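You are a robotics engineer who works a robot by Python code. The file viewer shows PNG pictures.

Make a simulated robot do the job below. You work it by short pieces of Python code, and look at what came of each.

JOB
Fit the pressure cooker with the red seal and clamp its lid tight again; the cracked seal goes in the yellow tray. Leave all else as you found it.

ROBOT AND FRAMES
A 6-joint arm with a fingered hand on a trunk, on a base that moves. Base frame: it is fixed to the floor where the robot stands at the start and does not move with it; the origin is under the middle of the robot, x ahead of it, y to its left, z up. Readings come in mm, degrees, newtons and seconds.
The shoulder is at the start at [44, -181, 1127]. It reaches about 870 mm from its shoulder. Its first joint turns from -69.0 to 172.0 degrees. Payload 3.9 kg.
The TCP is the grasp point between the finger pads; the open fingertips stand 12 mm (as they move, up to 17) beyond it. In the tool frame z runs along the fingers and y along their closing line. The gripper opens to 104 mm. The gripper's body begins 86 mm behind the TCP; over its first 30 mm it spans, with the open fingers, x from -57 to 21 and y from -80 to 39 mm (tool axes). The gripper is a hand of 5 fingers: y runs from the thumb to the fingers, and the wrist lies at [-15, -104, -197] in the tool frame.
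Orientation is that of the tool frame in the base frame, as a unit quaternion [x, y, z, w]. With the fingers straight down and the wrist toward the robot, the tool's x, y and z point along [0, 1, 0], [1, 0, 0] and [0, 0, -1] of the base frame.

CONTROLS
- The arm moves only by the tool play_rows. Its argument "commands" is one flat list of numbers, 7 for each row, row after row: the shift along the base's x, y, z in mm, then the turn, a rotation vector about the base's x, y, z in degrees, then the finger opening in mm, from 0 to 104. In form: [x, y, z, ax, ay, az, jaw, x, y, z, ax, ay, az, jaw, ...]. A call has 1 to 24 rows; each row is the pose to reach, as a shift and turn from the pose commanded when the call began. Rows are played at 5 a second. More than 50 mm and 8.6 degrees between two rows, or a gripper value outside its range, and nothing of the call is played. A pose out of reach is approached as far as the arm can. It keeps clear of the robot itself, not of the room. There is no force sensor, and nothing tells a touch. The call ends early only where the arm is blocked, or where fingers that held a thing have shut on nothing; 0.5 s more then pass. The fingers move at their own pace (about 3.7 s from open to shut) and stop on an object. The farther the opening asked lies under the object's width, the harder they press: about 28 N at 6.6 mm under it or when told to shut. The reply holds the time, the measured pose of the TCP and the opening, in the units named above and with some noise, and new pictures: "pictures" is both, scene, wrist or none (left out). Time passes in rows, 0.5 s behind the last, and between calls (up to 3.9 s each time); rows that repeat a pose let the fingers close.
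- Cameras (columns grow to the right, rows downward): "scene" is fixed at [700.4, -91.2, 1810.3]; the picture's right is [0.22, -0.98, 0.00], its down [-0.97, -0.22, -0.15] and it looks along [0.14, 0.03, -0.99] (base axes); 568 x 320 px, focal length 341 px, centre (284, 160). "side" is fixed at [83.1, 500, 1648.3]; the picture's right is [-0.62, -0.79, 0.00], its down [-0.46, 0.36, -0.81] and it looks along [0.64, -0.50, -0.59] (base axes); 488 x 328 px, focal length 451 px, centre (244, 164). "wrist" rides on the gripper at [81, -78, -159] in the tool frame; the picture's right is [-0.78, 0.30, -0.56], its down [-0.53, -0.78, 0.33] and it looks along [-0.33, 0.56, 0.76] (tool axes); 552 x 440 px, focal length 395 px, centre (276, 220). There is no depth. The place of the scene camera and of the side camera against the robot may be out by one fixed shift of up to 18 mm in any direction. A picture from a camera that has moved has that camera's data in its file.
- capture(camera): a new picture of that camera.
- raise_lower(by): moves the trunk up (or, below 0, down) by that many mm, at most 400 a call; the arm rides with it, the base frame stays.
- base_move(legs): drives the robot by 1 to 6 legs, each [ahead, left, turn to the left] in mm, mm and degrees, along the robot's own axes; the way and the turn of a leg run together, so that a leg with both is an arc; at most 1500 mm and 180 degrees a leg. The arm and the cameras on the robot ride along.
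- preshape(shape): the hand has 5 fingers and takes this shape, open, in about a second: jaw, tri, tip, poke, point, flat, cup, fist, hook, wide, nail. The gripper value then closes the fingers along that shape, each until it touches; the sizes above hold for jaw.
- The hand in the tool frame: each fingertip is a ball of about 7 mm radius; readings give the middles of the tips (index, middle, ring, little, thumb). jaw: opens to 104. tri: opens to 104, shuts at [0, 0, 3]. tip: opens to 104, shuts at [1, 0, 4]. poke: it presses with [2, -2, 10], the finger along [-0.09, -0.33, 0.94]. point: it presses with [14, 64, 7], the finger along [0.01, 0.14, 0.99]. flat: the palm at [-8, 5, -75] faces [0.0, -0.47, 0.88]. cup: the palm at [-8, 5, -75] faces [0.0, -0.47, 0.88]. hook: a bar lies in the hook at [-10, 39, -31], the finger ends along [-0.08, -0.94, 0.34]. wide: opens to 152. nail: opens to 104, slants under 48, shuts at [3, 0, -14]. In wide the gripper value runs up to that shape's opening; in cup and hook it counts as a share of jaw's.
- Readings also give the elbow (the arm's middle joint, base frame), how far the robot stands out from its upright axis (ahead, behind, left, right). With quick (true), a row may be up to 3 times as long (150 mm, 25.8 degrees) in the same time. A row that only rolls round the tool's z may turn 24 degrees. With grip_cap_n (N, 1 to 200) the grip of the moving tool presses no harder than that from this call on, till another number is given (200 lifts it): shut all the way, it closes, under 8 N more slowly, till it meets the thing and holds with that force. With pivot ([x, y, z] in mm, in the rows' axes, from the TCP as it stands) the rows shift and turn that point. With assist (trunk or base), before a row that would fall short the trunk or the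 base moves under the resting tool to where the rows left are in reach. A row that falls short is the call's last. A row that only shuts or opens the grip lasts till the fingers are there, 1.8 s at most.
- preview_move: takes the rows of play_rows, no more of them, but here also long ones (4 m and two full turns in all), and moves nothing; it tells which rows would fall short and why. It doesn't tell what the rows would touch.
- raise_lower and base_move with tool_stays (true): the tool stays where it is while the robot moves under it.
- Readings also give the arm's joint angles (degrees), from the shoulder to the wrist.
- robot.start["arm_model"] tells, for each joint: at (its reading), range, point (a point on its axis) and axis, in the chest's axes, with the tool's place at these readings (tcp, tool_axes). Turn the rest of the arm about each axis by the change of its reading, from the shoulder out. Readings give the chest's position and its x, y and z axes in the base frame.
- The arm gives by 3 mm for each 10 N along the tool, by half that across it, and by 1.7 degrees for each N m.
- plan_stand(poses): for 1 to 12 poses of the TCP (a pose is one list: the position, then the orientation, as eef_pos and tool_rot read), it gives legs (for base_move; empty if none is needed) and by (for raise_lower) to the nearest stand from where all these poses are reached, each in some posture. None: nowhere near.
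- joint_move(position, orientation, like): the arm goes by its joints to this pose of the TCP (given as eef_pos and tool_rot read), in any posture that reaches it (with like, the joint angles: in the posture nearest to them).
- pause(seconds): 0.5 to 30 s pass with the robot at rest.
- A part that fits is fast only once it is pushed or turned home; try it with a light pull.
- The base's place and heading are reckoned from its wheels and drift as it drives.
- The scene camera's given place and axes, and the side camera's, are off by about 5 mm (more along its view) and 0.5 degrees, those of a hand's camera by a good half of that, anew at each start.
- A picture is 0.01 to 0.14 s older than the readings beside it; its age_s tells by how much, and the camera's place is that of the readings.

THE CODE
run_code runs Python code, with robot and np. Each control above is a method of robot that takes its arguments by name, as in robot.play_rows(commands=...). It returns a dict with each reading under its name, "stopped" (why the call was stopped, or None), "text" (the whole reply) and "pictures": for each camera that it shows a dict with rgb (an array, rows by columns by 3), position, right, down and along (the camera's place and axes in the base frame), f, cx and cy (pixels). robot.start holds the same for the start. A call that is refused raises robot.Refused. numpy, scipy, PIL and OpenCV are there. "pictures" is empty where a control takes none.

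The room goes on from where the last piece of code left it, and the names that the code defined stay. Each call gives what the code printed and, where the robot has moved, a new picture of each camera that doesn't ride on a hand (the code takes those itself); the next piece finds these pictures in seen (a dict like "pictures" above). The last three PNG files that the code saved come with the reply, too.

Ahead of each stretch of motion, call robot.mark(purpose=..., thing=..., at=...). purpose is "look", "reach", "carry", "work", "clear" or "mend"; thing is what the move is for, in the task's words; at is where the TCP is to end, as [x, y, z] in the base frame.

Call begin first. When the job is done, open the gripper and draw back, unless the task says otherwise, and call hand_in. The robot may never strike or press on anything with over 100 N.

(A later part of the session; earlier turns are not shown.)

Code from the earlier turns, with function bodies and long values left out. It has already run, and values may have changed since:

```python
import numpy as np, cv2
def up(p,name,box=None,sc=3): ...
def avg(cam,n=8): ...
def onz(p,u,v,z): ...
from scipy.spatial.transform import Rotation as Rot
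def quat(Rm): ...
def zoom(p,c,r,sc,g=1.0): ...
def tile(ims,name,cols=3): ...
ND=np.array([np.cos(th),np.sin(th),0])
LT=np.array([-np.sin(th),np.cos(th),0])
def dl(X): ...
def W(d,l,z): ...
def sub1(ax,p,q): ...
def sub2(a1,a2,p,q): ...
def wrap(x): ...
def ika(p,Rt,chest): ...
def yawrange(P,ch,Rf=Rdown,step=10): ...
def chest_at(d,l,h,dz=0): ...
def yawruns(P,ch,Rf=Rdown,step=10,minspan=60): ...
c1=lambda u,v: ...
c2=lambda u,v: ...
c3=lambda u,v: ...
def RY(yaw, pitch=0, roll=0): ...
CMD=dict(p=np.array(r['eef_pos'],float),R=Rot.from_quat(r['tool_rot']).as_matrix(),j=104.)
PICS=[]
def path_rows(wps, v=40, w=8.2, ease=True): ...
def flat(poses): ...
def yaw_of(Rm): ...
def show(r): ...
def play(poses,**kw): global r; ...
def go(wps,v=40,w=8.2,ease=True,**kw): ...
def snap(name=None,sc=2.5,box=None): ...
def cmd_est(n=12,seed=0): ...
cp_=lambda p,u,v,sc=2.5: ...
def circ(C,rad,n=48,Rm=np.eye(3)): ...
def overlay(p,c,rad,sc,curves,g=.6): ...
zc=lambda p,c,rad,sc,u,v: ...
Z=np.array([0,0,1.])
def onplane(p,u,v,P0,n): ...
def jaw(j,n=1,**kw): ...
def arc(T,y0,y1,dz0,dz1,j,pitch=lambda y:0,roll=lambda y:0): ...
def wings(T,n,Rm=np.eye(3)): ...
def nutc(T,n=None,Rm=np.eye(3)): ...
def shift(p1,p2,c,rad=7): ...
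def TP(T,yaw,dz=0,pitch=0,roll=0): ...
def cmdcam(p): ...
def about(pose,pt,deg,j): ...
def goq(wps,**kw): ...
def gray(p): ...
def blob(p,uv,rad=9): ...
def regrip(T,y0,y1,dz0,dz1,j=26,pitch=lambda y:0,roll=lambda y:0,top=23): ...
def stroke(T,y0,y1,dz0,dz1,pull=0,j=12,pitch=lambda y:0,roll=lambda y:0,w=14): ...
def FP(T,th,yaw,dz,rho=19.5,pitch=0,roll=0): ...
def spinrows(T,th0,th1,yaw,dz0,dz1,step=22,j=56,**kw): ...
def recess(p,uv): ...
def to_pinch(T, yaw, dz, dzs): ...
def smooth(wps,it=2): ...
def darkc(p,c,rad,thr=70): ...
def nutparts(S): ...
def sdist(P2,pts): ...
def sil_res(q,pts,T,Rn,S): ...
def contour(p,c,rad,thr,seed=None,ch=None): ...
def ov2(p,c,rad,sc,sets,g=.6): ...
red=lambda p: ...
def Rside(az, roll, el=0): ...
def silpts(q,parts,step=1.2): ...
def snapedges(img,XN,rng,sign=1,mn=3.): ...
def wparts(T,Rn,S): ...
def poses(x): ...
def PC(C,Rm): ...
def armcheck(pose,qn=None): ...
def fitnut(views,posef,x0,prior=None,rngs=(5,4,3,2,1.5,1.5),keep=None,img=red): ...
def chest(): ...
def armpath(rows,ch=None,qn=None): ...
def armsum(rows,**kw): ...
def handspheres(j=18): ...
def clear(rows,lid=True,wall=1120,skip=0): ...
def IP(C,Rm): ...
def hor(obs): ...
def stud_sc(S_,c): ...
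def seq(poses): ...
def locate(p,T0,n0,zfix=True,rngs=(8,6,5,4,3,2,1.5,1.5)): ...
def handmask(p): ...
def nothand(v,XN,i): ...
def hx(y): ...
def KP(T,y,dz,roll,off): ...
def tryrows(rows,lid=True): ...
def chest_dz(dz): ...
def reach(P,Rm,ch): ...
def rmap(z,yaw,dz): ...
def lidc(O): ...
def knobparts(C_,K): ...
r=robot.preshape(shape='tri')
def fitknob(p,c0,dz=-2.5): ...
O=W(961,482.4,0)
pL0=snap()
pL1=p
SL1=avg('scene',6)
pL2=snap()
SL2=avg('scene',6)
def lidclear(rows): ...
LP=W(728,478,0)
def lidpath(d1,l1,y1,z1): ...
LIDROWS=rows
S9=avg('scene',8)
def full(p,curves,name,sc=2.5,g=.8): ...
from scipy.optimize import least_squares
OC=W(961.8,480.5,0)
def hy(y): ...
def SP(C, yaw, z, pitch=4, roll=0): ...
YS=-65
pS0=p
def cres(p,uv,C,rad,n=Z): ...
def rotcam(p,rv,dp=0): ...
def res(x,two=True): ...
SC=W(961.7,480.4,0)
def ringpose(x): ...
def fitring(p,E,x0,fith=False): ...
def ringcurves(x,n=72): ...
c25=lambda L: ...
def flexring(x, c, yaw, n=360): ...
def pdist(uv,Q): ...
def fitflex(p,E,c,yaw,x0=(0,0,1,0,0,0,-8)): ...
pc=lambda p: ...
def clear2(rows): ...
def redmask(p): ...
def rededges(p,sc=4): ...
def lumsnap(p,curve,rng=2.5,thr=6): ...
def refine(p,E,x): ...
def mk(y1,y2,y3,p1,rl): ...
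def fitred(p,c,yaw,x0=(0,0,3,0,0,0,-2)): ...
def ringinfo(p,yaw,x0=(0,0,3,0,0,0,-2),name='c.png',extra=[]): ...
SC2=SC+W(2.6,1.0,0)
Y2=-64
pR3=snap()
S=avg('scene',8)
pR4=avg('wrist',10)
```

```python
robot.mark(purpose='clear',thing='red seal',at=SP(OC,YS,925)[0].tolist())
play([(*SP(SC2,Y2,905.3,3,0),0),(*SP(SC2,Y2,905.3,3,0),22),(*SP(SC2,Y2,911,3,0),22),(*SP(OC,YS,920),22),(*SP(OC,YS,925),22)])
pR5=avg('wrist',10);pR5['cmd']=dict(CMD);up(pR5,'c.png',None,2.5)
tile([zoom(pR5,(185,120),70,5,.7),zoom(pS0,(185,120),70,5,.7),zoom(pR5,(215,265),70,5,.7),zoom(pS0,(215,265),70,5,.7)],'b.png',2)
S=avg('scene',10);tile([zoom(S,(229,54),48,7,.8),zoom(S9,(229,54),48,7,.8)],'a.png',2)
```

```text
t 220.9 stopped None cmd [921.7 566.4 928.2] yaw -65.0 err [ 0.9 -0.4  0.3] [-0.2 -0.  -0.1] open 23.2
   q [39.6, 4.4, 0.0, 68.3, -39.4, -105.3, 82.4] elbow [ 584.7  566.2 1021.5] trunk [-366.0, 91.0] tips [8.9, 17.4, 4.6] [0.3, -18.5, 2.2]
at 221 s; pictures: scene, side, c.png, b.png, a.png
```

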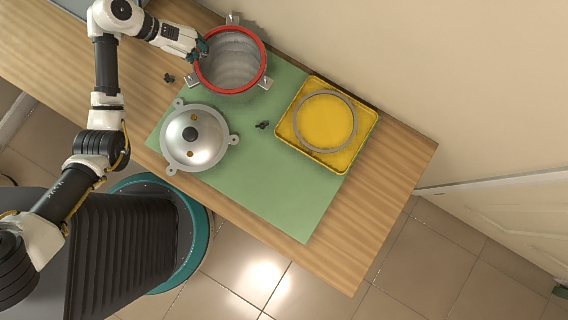

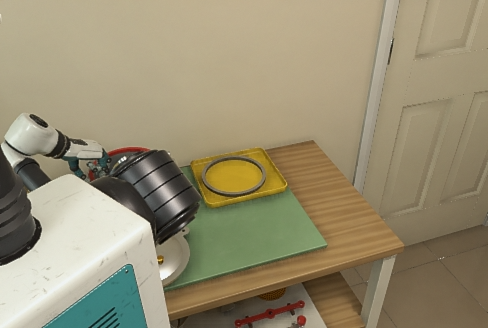

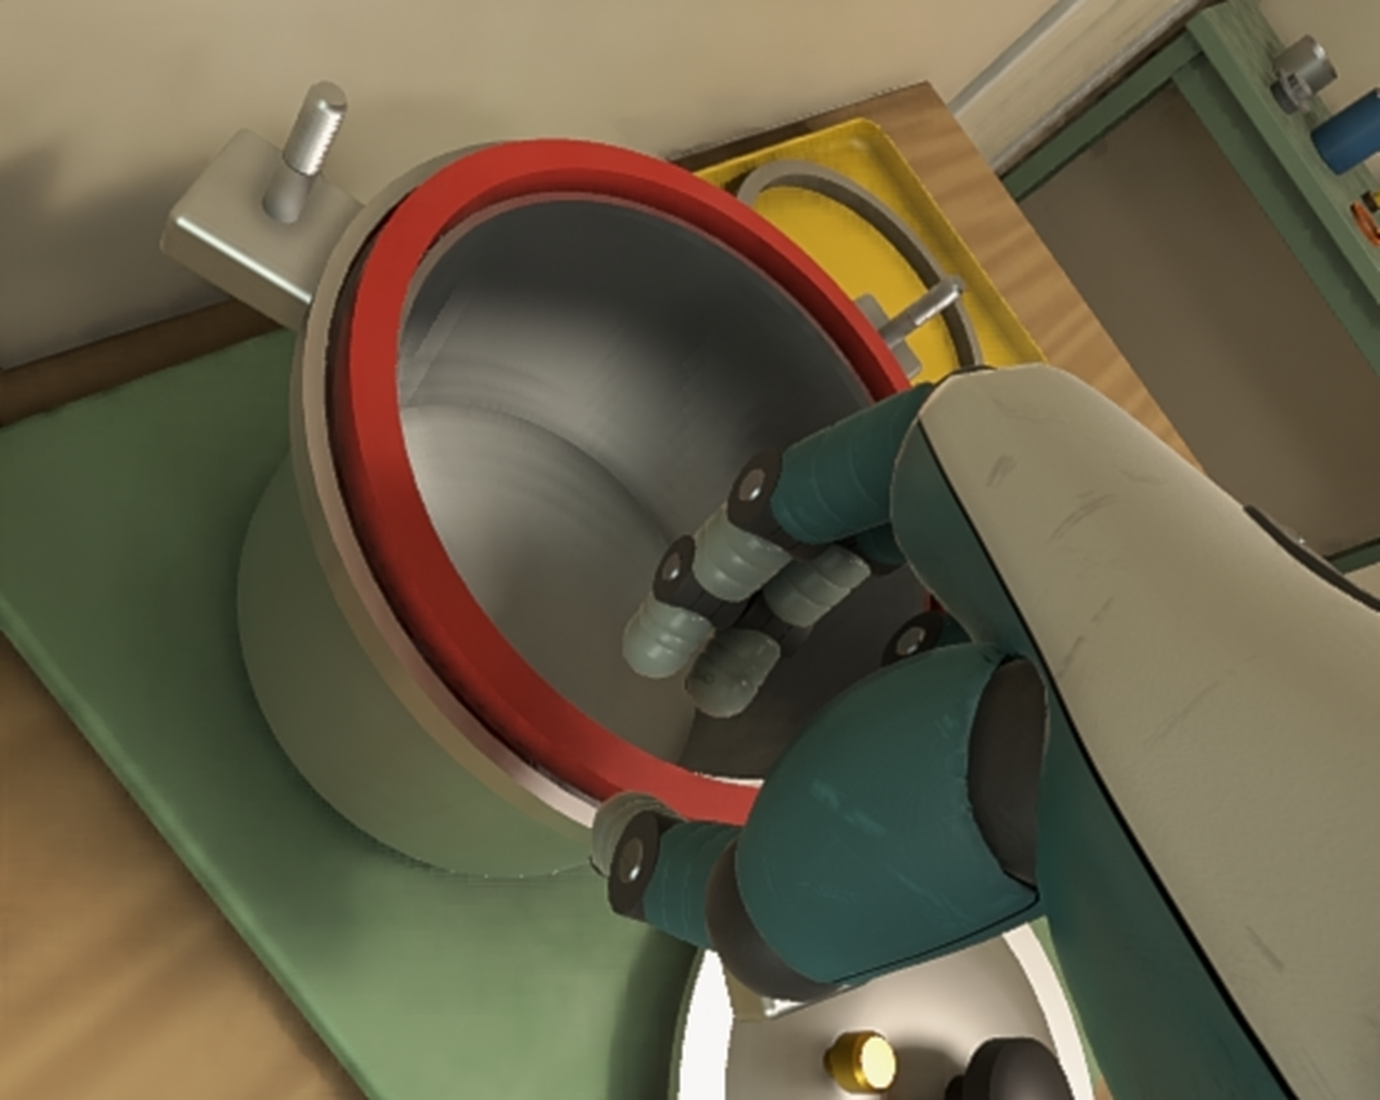

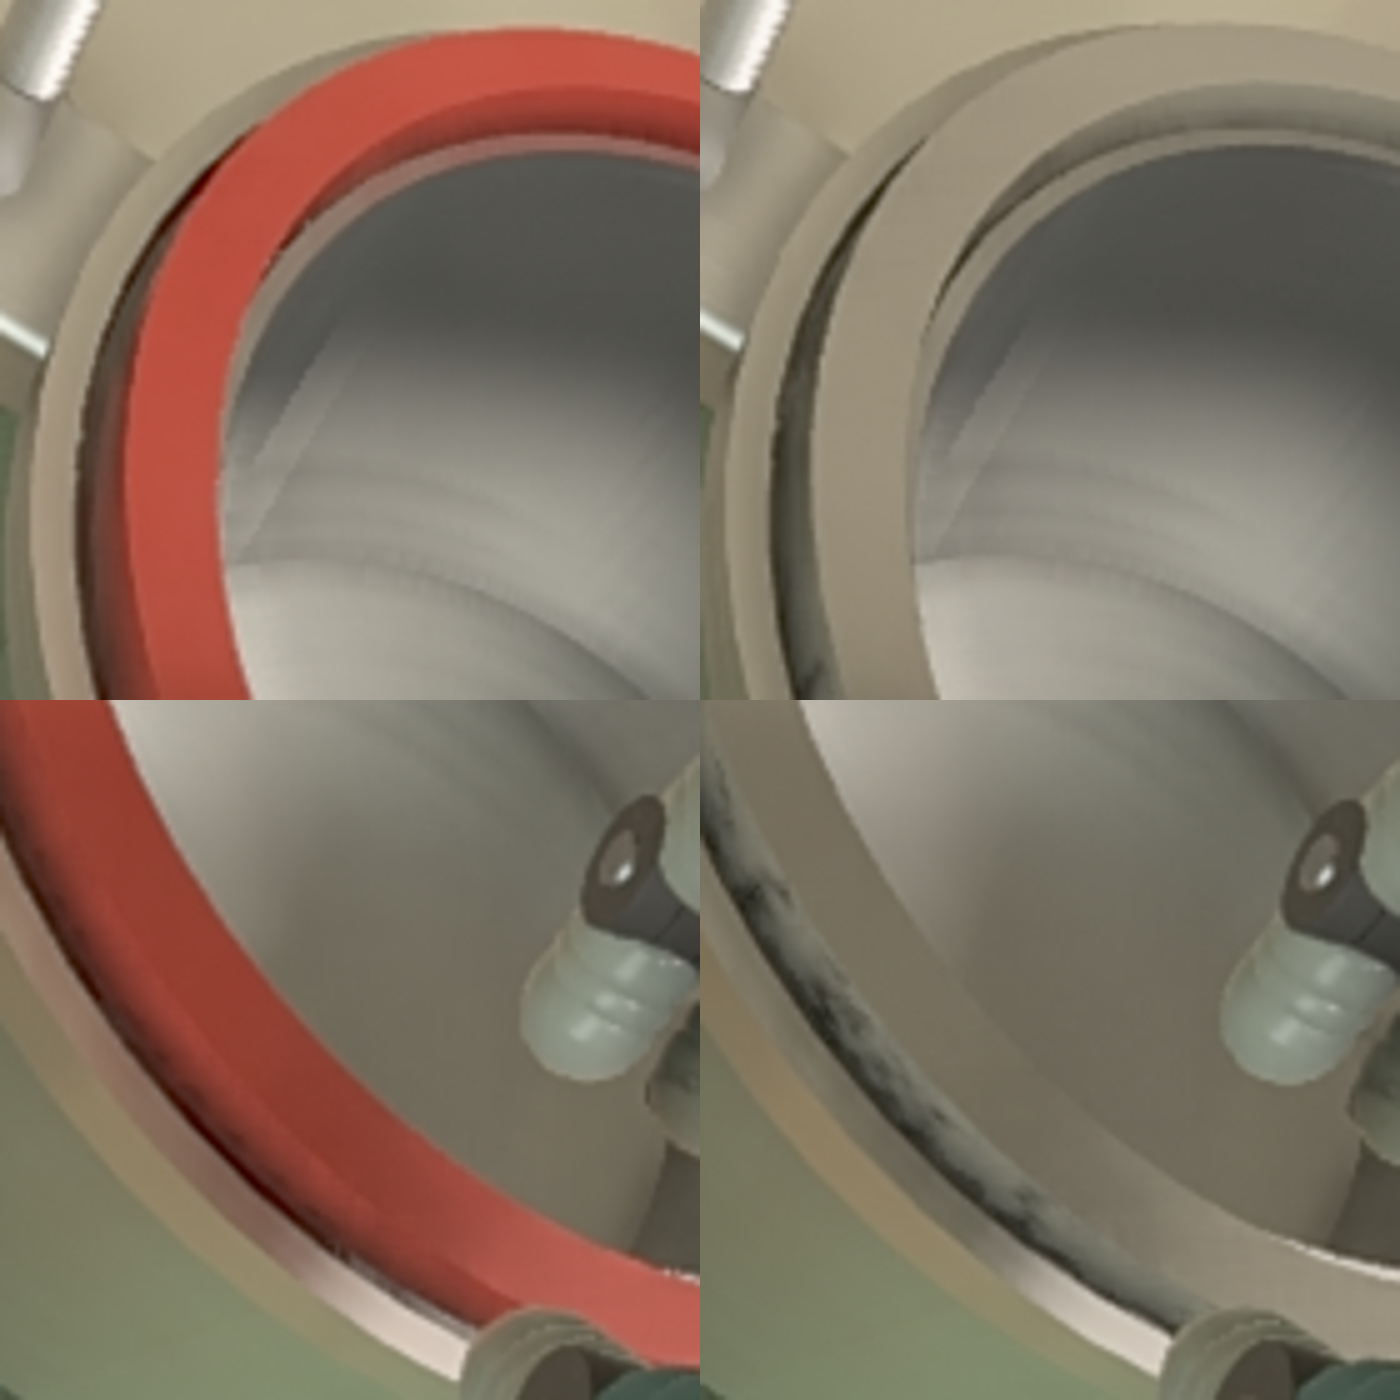

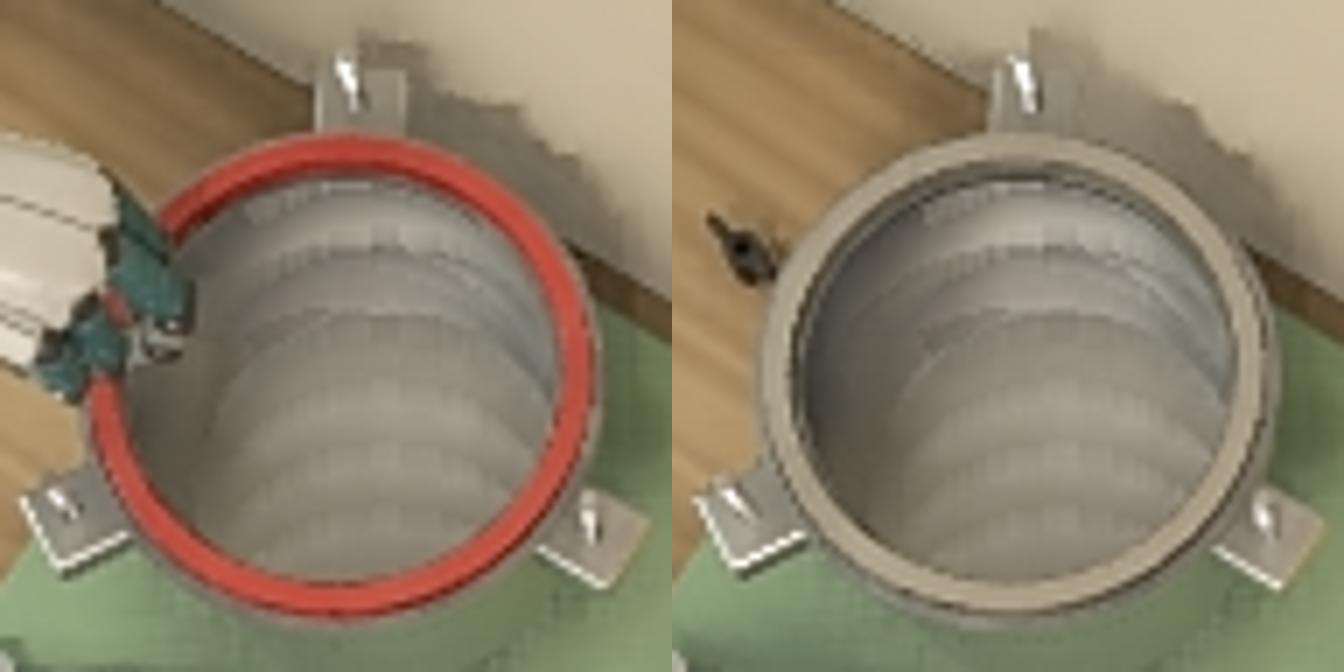

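```python
robot.mark(purpose='reach',thing='lid',at=(LP+Z*841).tolist())
wp=[(*SP(OC,YS+3,952),56,22),(W(870,570,972),RY(YS+15,2),56),(W(745,520,952),RY(-15),56),(LP+Z*885,RY(0),56,30),(LP+Z*860,RY(0),56,18),(LP+Z*841,RY(0),56,11)]
rows=path_rows(smooth(wp));tryrows(rows,False)
play(rows)
pL=avg('wrist',10);pL['cmd']=dict(CMD);up(pL,'c.png',None,2.5)
tile([zoom(pL,(480,70),70,5,.7),zoom(PICS[68],(480,70),70,5,.7),zoom(pL,(380,70),70,5,.7),zoom(PICS[68],(380,70),70,5,.7)],'b.png',2)
```

```text
15 {'pot': (27, 0), 'wall': (141, 27), 'floor': (57, 0), 'lugs': (42, 0)} maxerr 0.0 q [-24, 30, 0, 128, -1, -74, 52] elbow [378. 279. 991.] fore [ 585.  501. 1009.] wrist [ 624.  463. 1038.] minq5 74 dq [10. 10.  0. 12.  9.  9.  9.] q2max 37.0 every row is in reach
fingertips at the last pose, as now be
t 224.4 stopped None cmd [728. 478. 841.] yaw 0.0 err [-0.5  0.5 -0.3] [ 0.  -0.3 -0.3] open 55.0
   q [-24.0, 28.8, 0.0, 129.0, -2.3, -75.2, 50.9] elbow [373.7 286.5 989.3] trunk [-366.0, 91.0] tips [8.4, 35.5, 4.2] [-0.3, -35.5, 2.6]
at 224 s; pictures: scene, side, c.png, b.png
```

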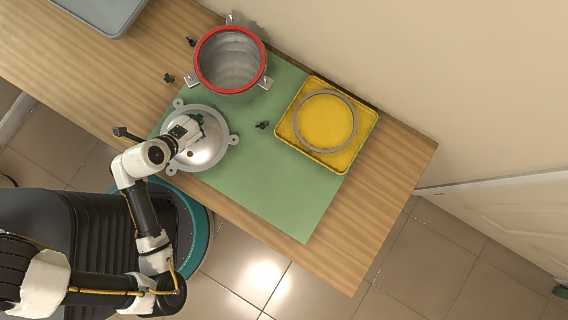

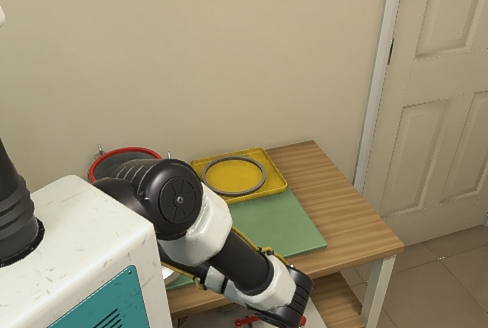

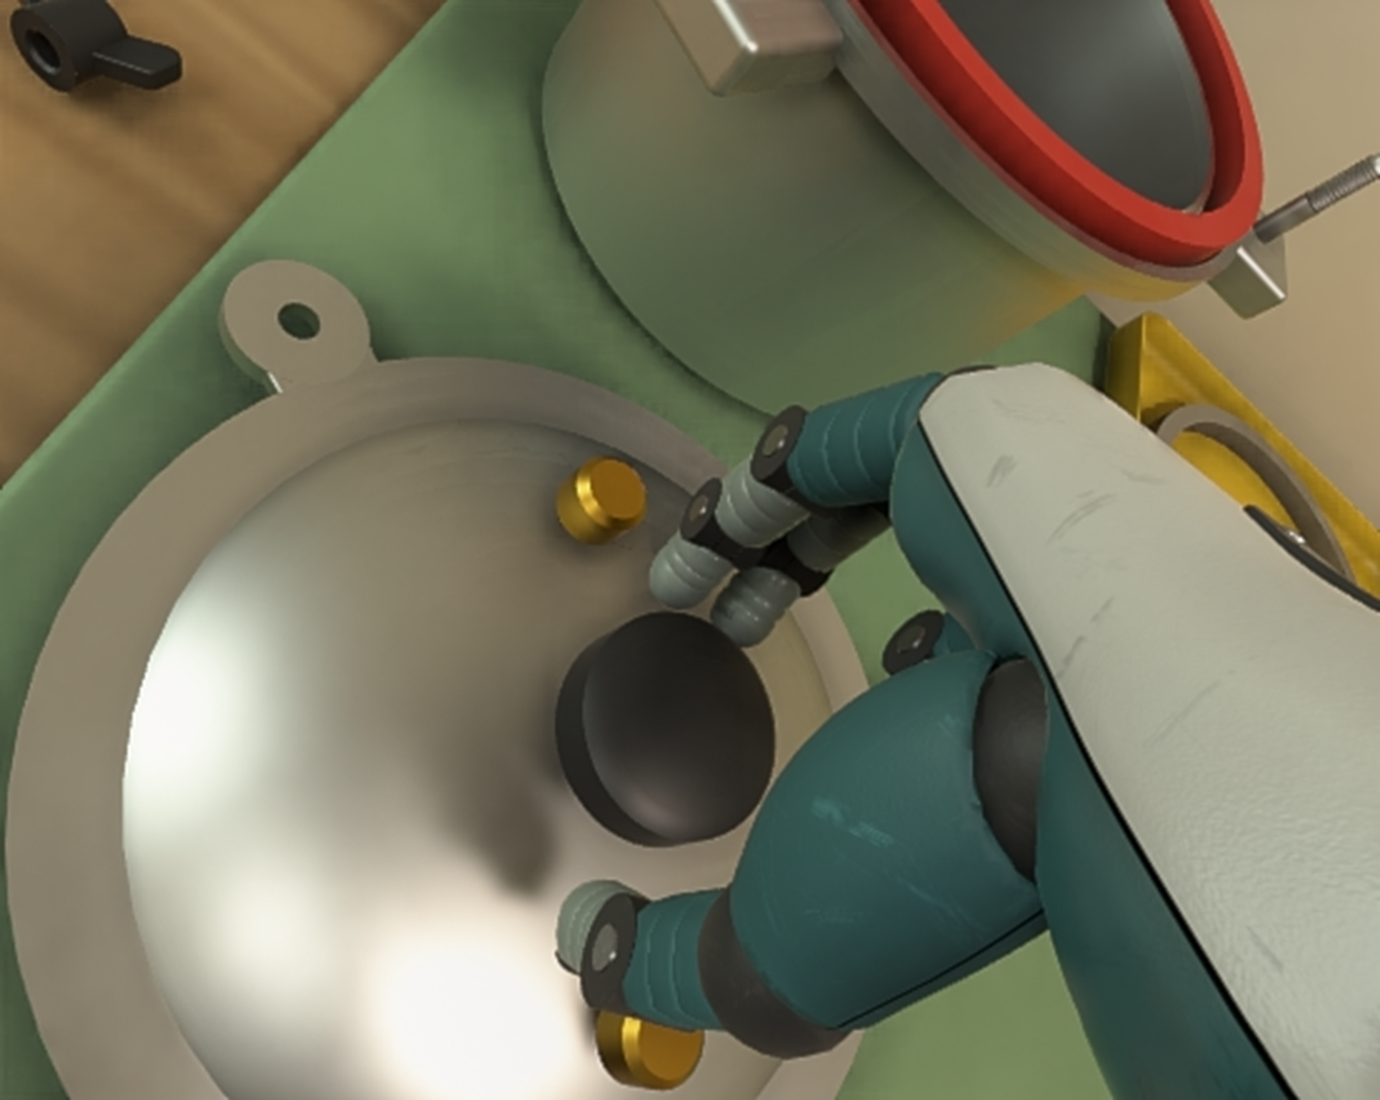

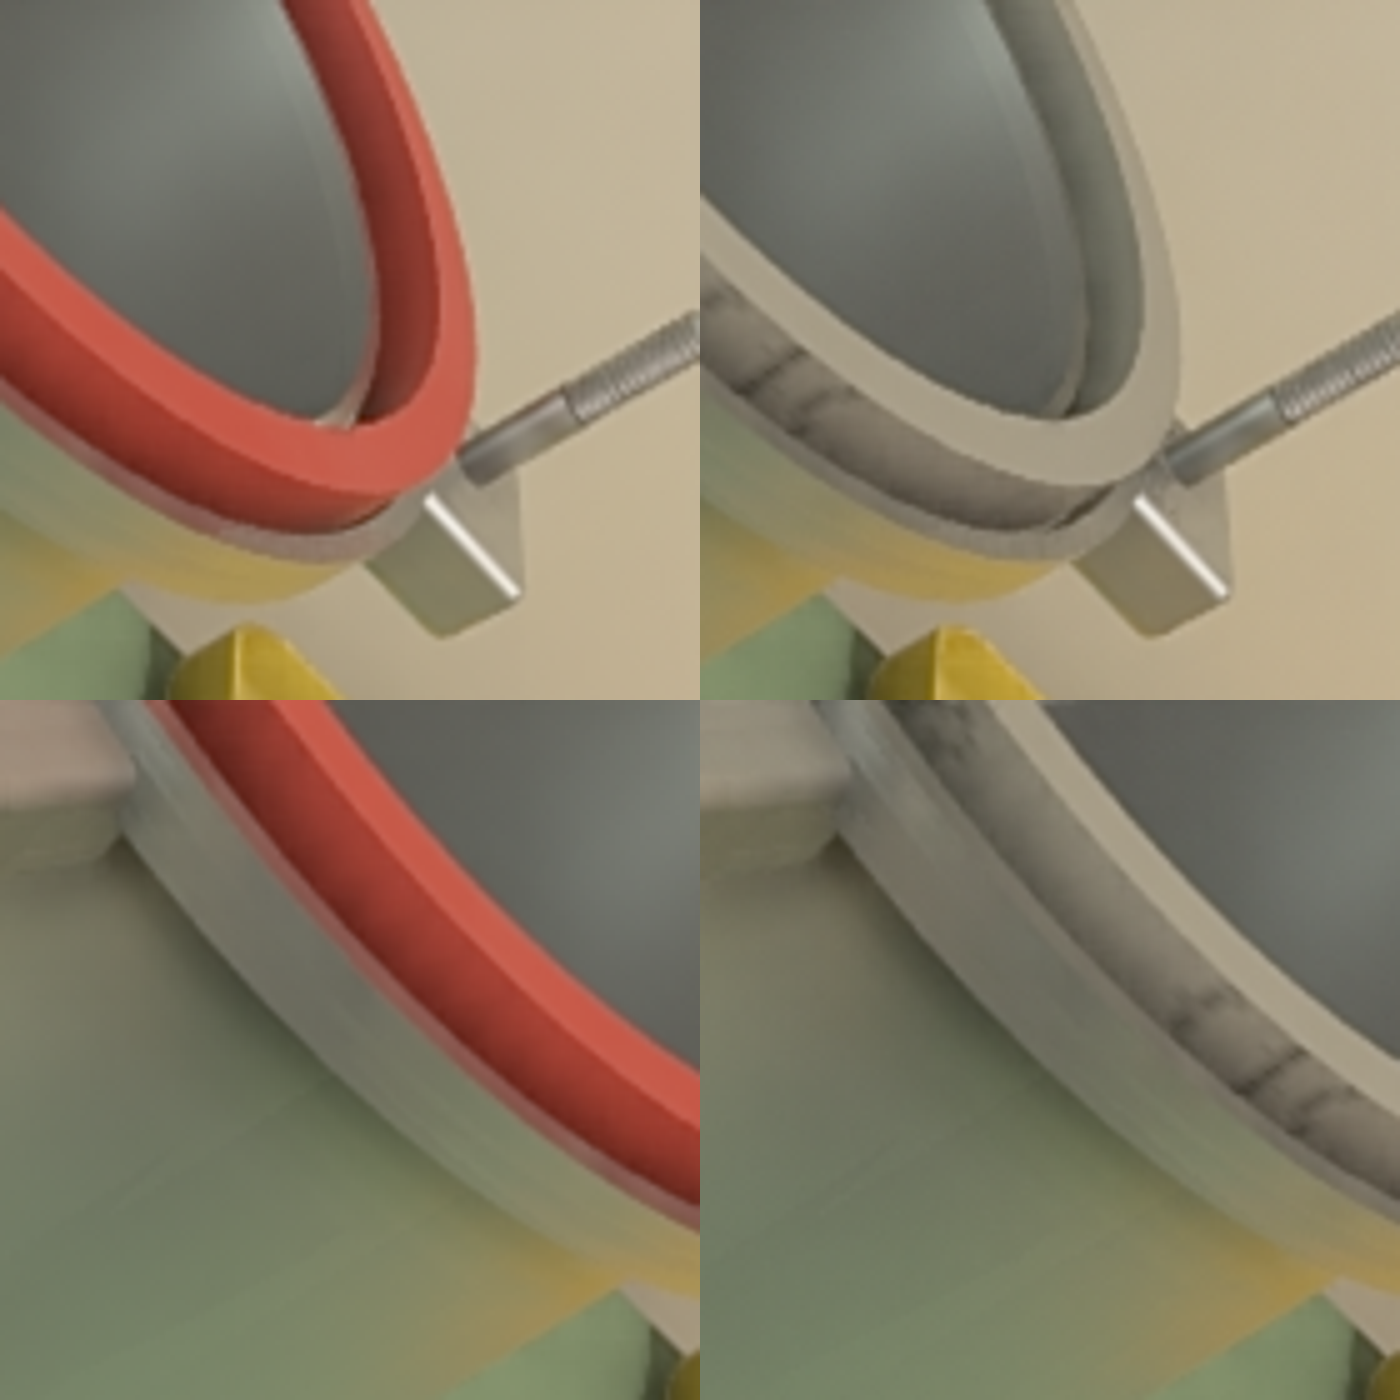

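```python
jaw(0,3,grip_cap_n=200);print(r['fingertips'])
pG=snap()
print([(dl(x[0]).round().tolist(),round(yaw_of(x[1]))) for x in LIDROWS])
robot.mark(purpose='carry',thing='lid',at=(O+Z*960).tolist())
rows=[(LP+Z*845,RY(0),0)]+[(x[0],x[1],0) for x in LIDROWS[::-1][1:]]
print(len(rows),robot.preview_move(commands=flat(rows[:24]))['text'][:60])
tile([zoom(q,(121,129),50,6,.8) for q in(pG,pL0,pL2)]+[zoom(q,(266,292),50,6,.8) for q in(pG,pL0,pL2)],'b.png',3)
```

```text
t 227.2 stopped None cmd [728. 478. 841.] yaw 0.0 err [-0.2 -0.2  0.7] [ 0.  -0.3 -0.5] open 35.0
   q [-23.6, 28.2, 0.0, 128.7, -2.5, -75.4, 50.4] elbow [373.4 287.4 985.1] trunk [-366.0, 91.0] tips [8.5, 28.1, 2.6] [0.8, -22.9, 2.6]
[[8.5, 28.1, 2.6], [-10.1, 27.4, 3.7], [-25.6, -4.8, -64.4], [-37.2, -5.4, -71.2], [0.8, -22.9, 2.6]]
pic 84 cam in cmd tool [  81.9  -78.6 -158.5] [-0.3372  0.5551  0.7603] [-0.7794  0.2884 -0.5563]
[([961.0, 482.0, 994.0], -28), ([960.0, 483.0, 1008.0], -28), ([940.0, 495.0, 1019.0], -25), ([916.0, 509.0, 1018.0], -22), ([885.0, 519.0, 1017.0], -17), ([853.0, 524.0, 1016.0], -12), ([821.0, 527.0, 1015.0], -7), ([789.0, 529.0, 1012.0], -4), ([756.0, 530.0, 1008.0], -1), ([733.0, 526.0, 993.0], 0), ([722.0, 518.0, 968.0], 0), ([720.0, 509.0, 943.0], 0), ([719.0, 502.0, 921.0], 0), ([721.0, 494.0, 900.0], 0), ([724.0, 486.0, 880.0], 0), ([726.0, 481.0, 868.0], 0), ([728.0, 478.0, 855.0], 0), ([728.0, 478.0, 848.0], 0)]
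18 every row is in reach
fingertips at the last pose, as now be
at 227 s; pictures: scene, side, b.png
```

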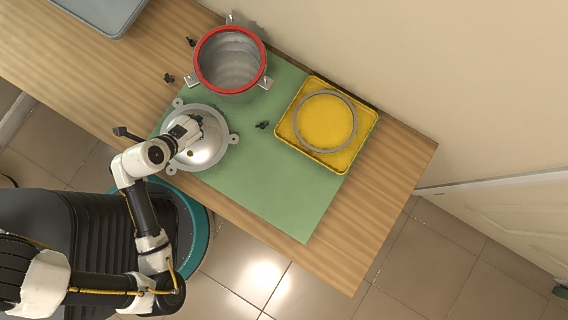

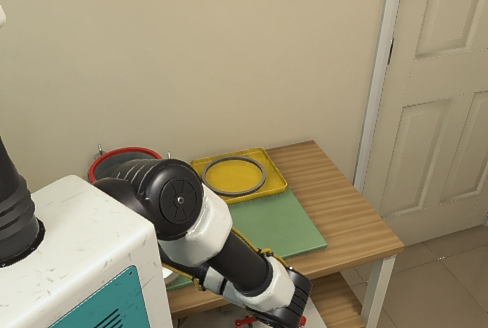

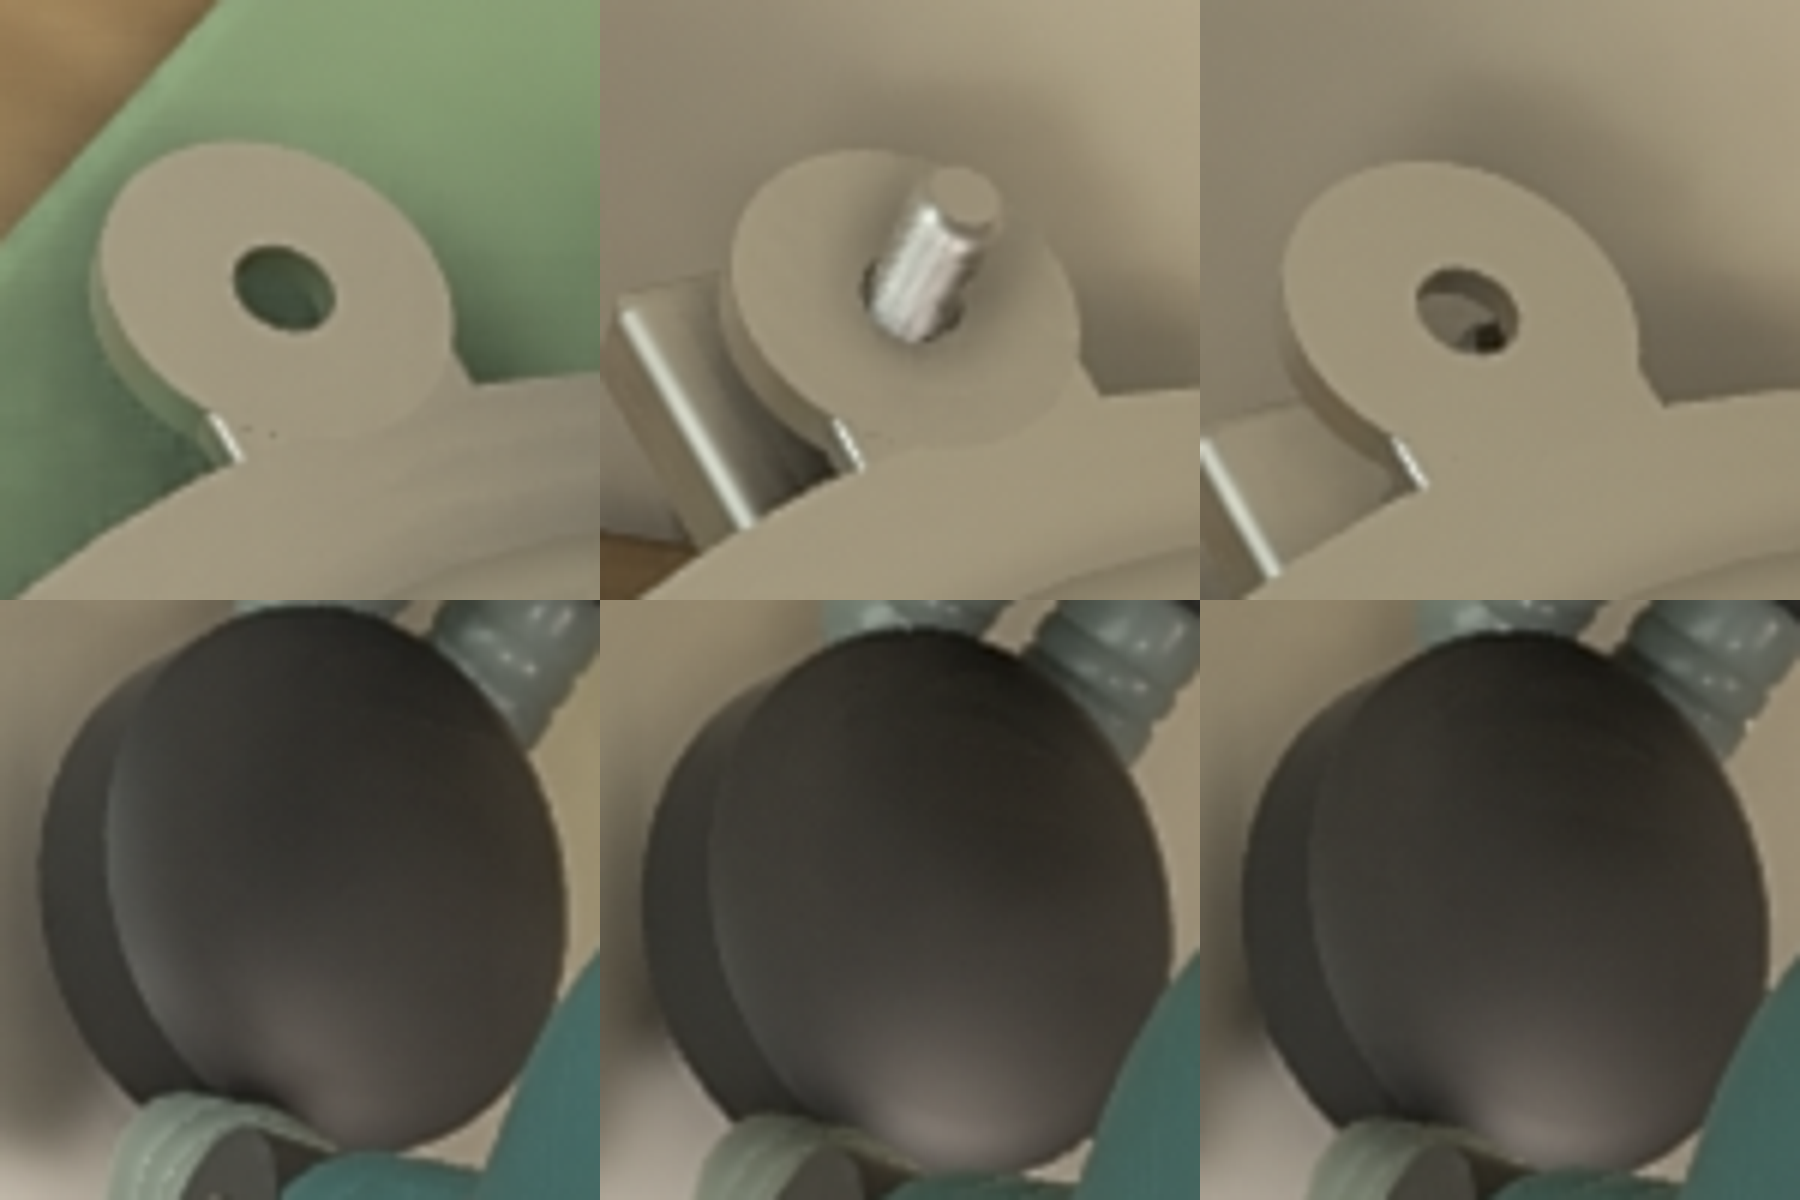

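```python
YL=-29.7;OL=O-hy(-28)*2
rows=[(LP+Z*845,RY(0),0)]+[(x[0],x[1],0) for x in LIDROWS[::-1][1:-2]]+[(OL+W(-5,3,1016),RY(-28.5),0),(OL+Z*1004,RY(YL),0),(OL+Z*994,RY(YL),0),(OL+Z*990,RY(YL),0)]
play(rows);print(r['fingertips'])
pM=avg('wrist',8);pM['cmd']=dict(CMD);up(pM,'c.png',None,2.5);SM=avg('scene',12);DM=avg('side',12)
tile([zoom(q,(111,139),50,6,.8) for q in(pM,pL0,pL2)]+[zoom(q,(266,292),50,6,.8) for q in(pM,pL0,pL2)],'b.png',3)
tile([zoom(q,(228,52),54,6,.8) for q in(SM,SL1,SL2)],'a.png',3)
```

```text
t 232.3 stopped None cmd [959.2 483.3 990. ] yaw -29.7 err [0.9 1.6 0.6] [-0.1 -0.  -0.2] open 34.0
   q [33.9, 24.5, 0.0, 89.6, -8.2, -100.1, 48.7] elbow [ 607.9  451.  1026.6] trunk [-366.0, 91.0] tips [8.5, 28.1, 2.6] [-0.5, -23.3, 0.9]
[[8.5, 28.1, 2.6], [-7.5, 27.7, 3.8], [-25.6, -4.9, -65.1], [-37.2, -5.4, -71.2], [-0.5, -23.3, 0.9]]
at 232 s; pictures: scene, side, c.png, b.png, a.png
```

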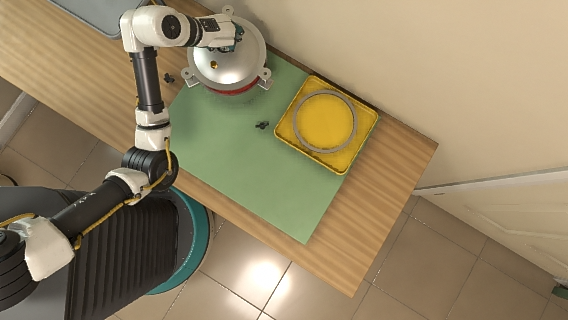

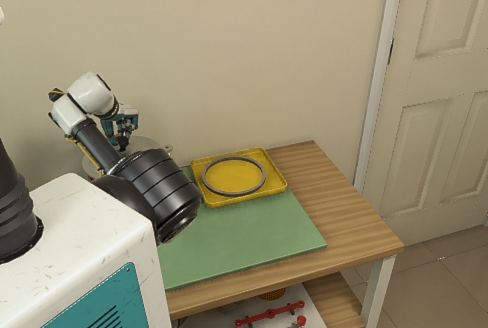

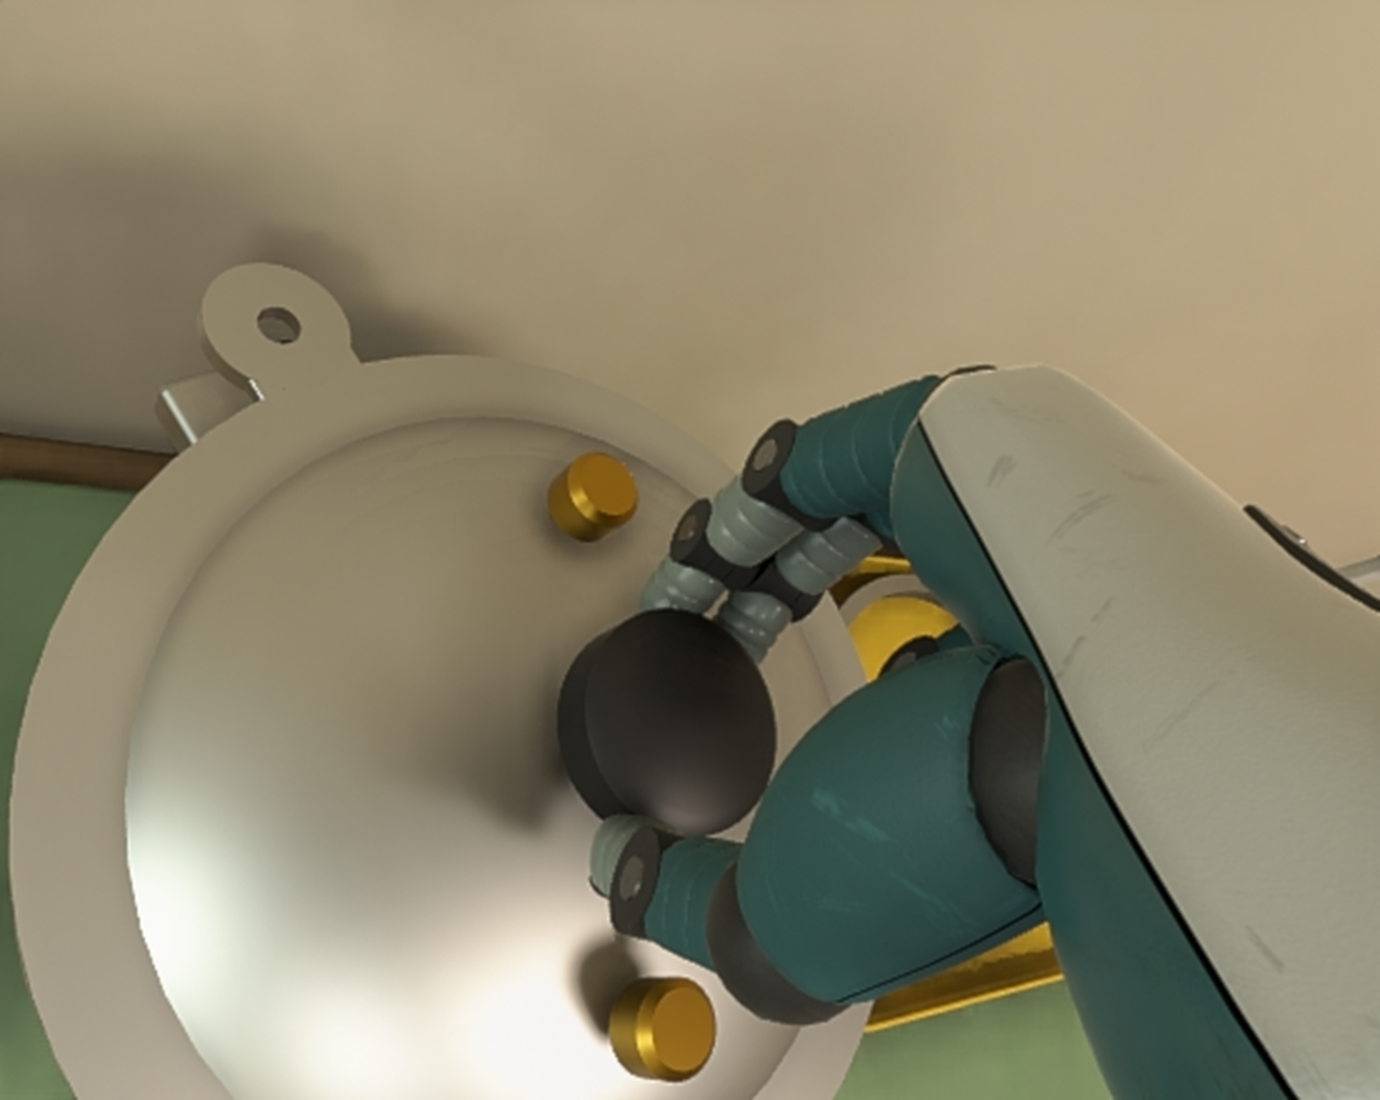

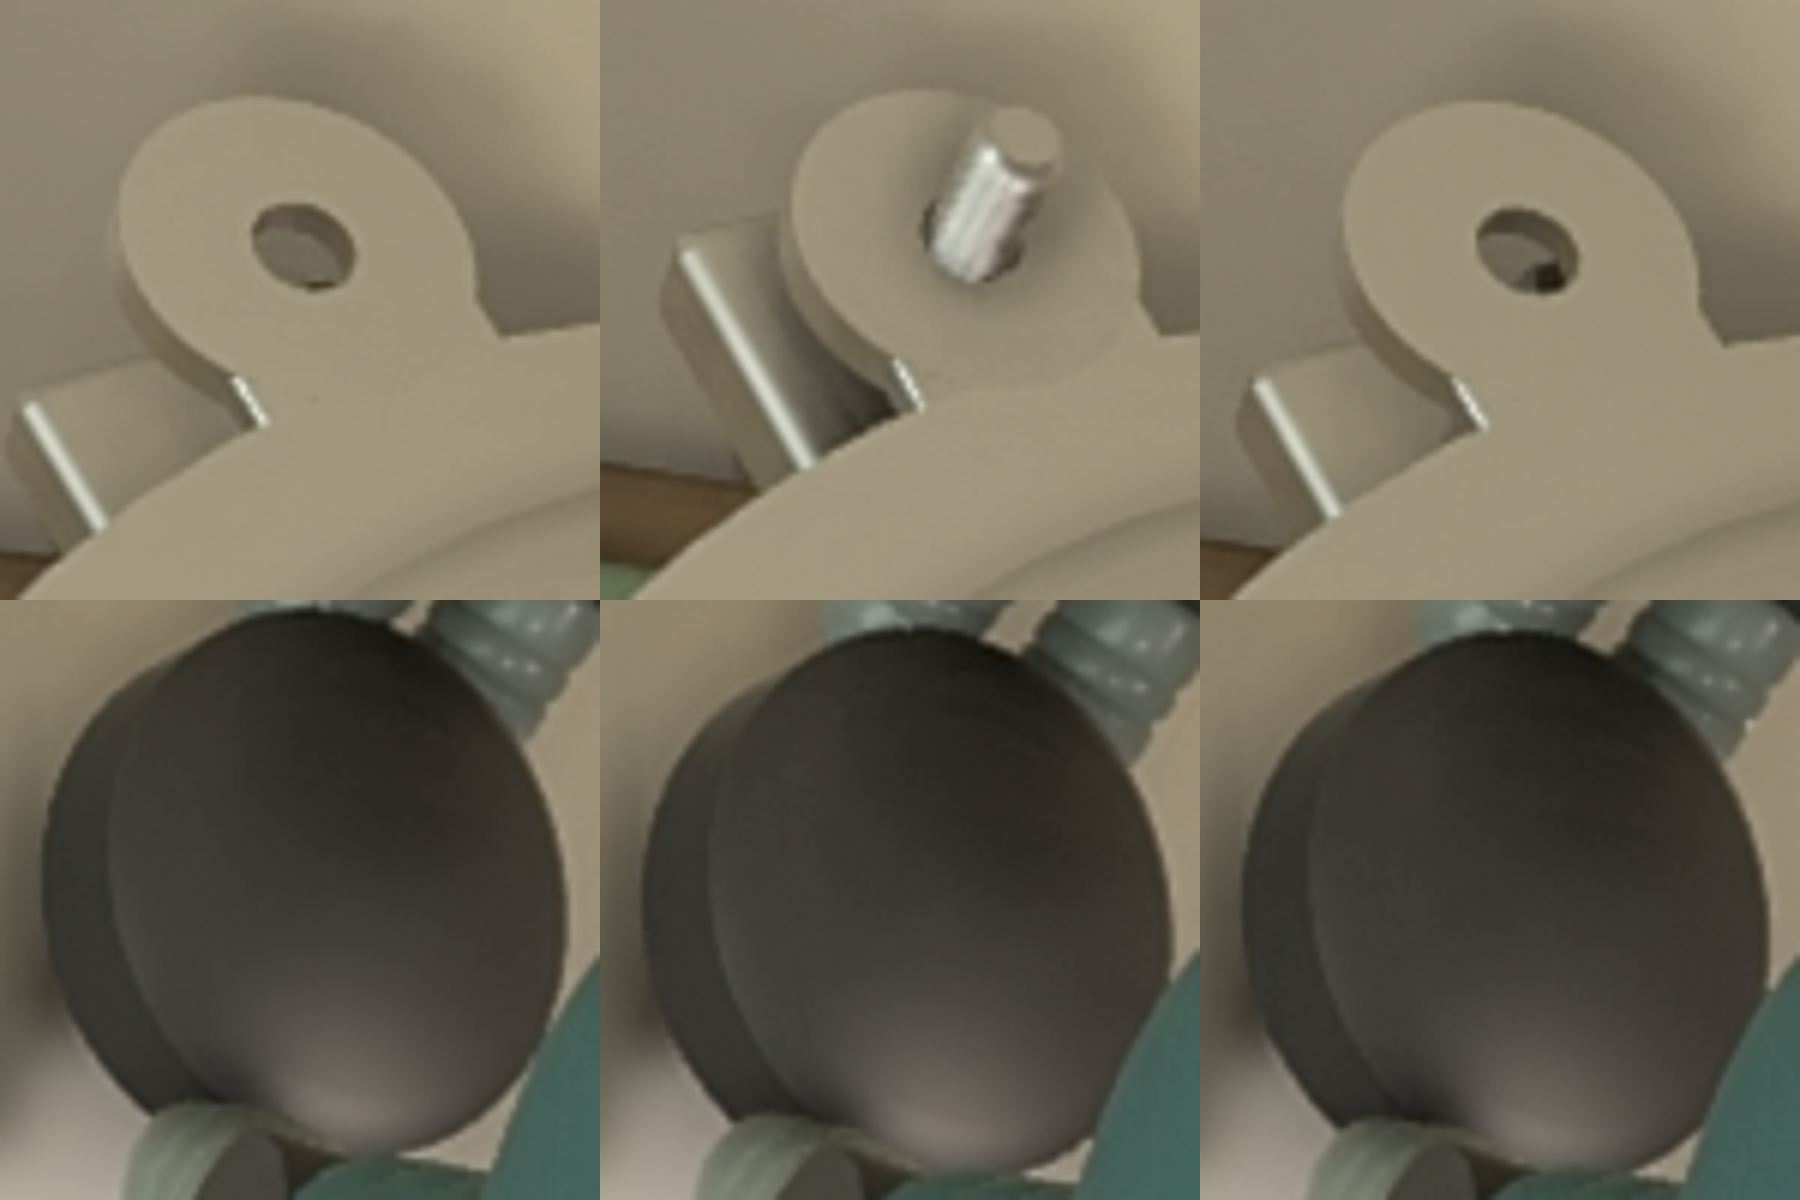

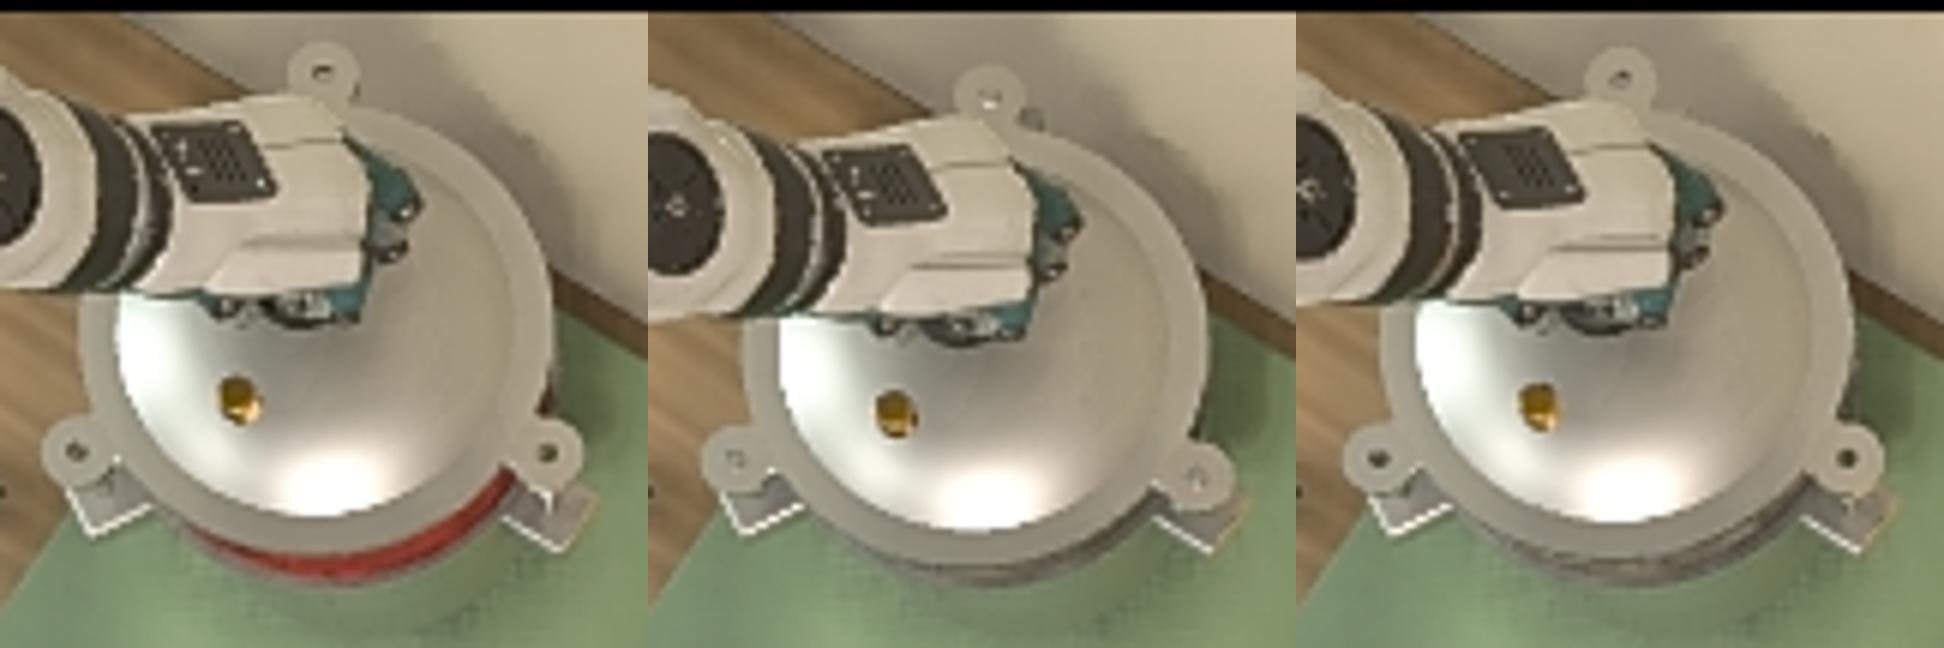

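```python
def rigid2(A,B):
    a,b=A.mean(0),B.mean(0);A0,B0=A-a,B-b;th=np.arctan2((A0[:,0]*B0[:,1]-A0[:,1]*B0[:,0]).sum(),(A0*B0).sum());return b-a,np.degrees(th),np.linalg.norm(B0,axis=1).mean()/np.linalg.norm(A0,axis=1).mean()
sp=lambda L,z:np.array([dl(onz(*zc(SM,(228,52),54,6,u,v),z))[:2] for u,v in L])
REF=sp([(342,99),(89,460),(549,477)],929)
print(rigid2(sp([(323,72),(76,452),(548,453)],944),REF))
def lidcurves(x,K):
    Rm=Rot.from_rotvec(np.radians(ND*x[3]+LT*x[4])).as_matrix();C=W(*x[:3]);a=x[5]
    arc_=lambda c,rad,t0,t1,n:np.array([C+Rm@(c+hy(a+t)*rad) for t in np.linspace(t0,t1,n)])
    e=hy(a)*120
    return [(C,K[0],Rm[:,2],np.r_[arc_(0,K[0],-55,-11,20),arc_(0,K[0],11,88,36),arc_(0,K[0],-102,-92,5)]),(C+Rm@e,K[1],Rm[:,2],arc_(e,K[1],-110,20,20)),(C+Rm@e,K[2],Rm[:,2],arc_(e,K[2],-100,40,12))]
def fitlid(p,x0,K=None,level=False):
    fk_=K is None;K=np.array([105.6,16,4.7]) if fk_ else K;x=np.array(x0,float)
    for rng in(9,6,4,2.5,1.5,1.5):
        E=[np.concatenate([lumsnap(p,seg,rng if i<2 else min(rng,3))[0] for seg in(np.split(c[3],[20,56]) if i==0 else [c[3]])]) for i,c in enumerate(lidcurves(x,K))]
        def f(y):
            K_=y[6:] if fk_ and rng<5 else K
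            return np.r_[np.concatenate([cres(p,e,c[0],c[1],c[2]) for e,c in list(zip(E,lidcurves(y,K_)))[:3 if rng<5 else 2]]),y[3:5]*(50 if level else .7),(y[2]-x0[2])*(50 if level else 1),(y[6:]-K)*.01]
        s=least_squares(f,np.r_[x,K],loss='cauchy',f_scale=max(rng/3,.6));x=s.x[:6];K=s.x[6:] if fk_ else K
    return x,K,np.median(abs(s.fun))
x0,KL,e=fitlid(cmdcam(pL0),[962,480.5,912,0,0,29.5],level=True);print(x0.round(2),KL.round(2),e)
for q in(pL1,pL2,pM):
    v=cmdcam(q);x,_,e=fitlid(v,[962,480.5,dl(q['cmd']['p'])[2]-48,0,0,31],KL);print(x.round(2),round(e,2),'hole',dl(lidcurves(x,KL)[1][0]))
full(v,[c[3] for c in lidcurves(x,KL)],'c.png')
print('lug corner',[dl(onz(*zc(cmdcam(q),(111,139),50,6,u,v),890)) for q,u,v in((pM,28,405),(pL0,88,255),(pL2,60,383))],dl(onz(*zc(cmdcam(pL0),(111,139),50,6,425,138),930)))
```

```text
(array([-0.56666667, -3.33333333]), np.float64(-1.9684949201573603), np.float64(0.9887702891659688))
[962.15 481.63 912.     0.    -0.    29.97] [106.24  16.68   4.21] 0.19392282607649985
[9.6173e+02 4.8191e+02 9.2678e+02 4.8000e-01 1.2000e-01 3.0260e+01] 0.15 hole [1065.4  542.4  927.1]
[9.6191e+02 4.8163e+02 9.3878e+02 4.4000e-01 1.0000e-02 3.2200e+01] 0.17 hole [1063.4  545.6  939.3]
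[9.6193e+02 4.8219e+02 9.4180e+02 2.9000e-01 3.0000e-01 3.1780e+01] 0.18 hole [1063.9  545.4  941.6]
lug corner [array([1070.6,  562.2,  890. ]), array([1071.7,  563.4,  890. ]), array([1071.7,  562. ,  890. ])] [1066.7  541.4  930. ]
at 232 s; pictures: c.png
```

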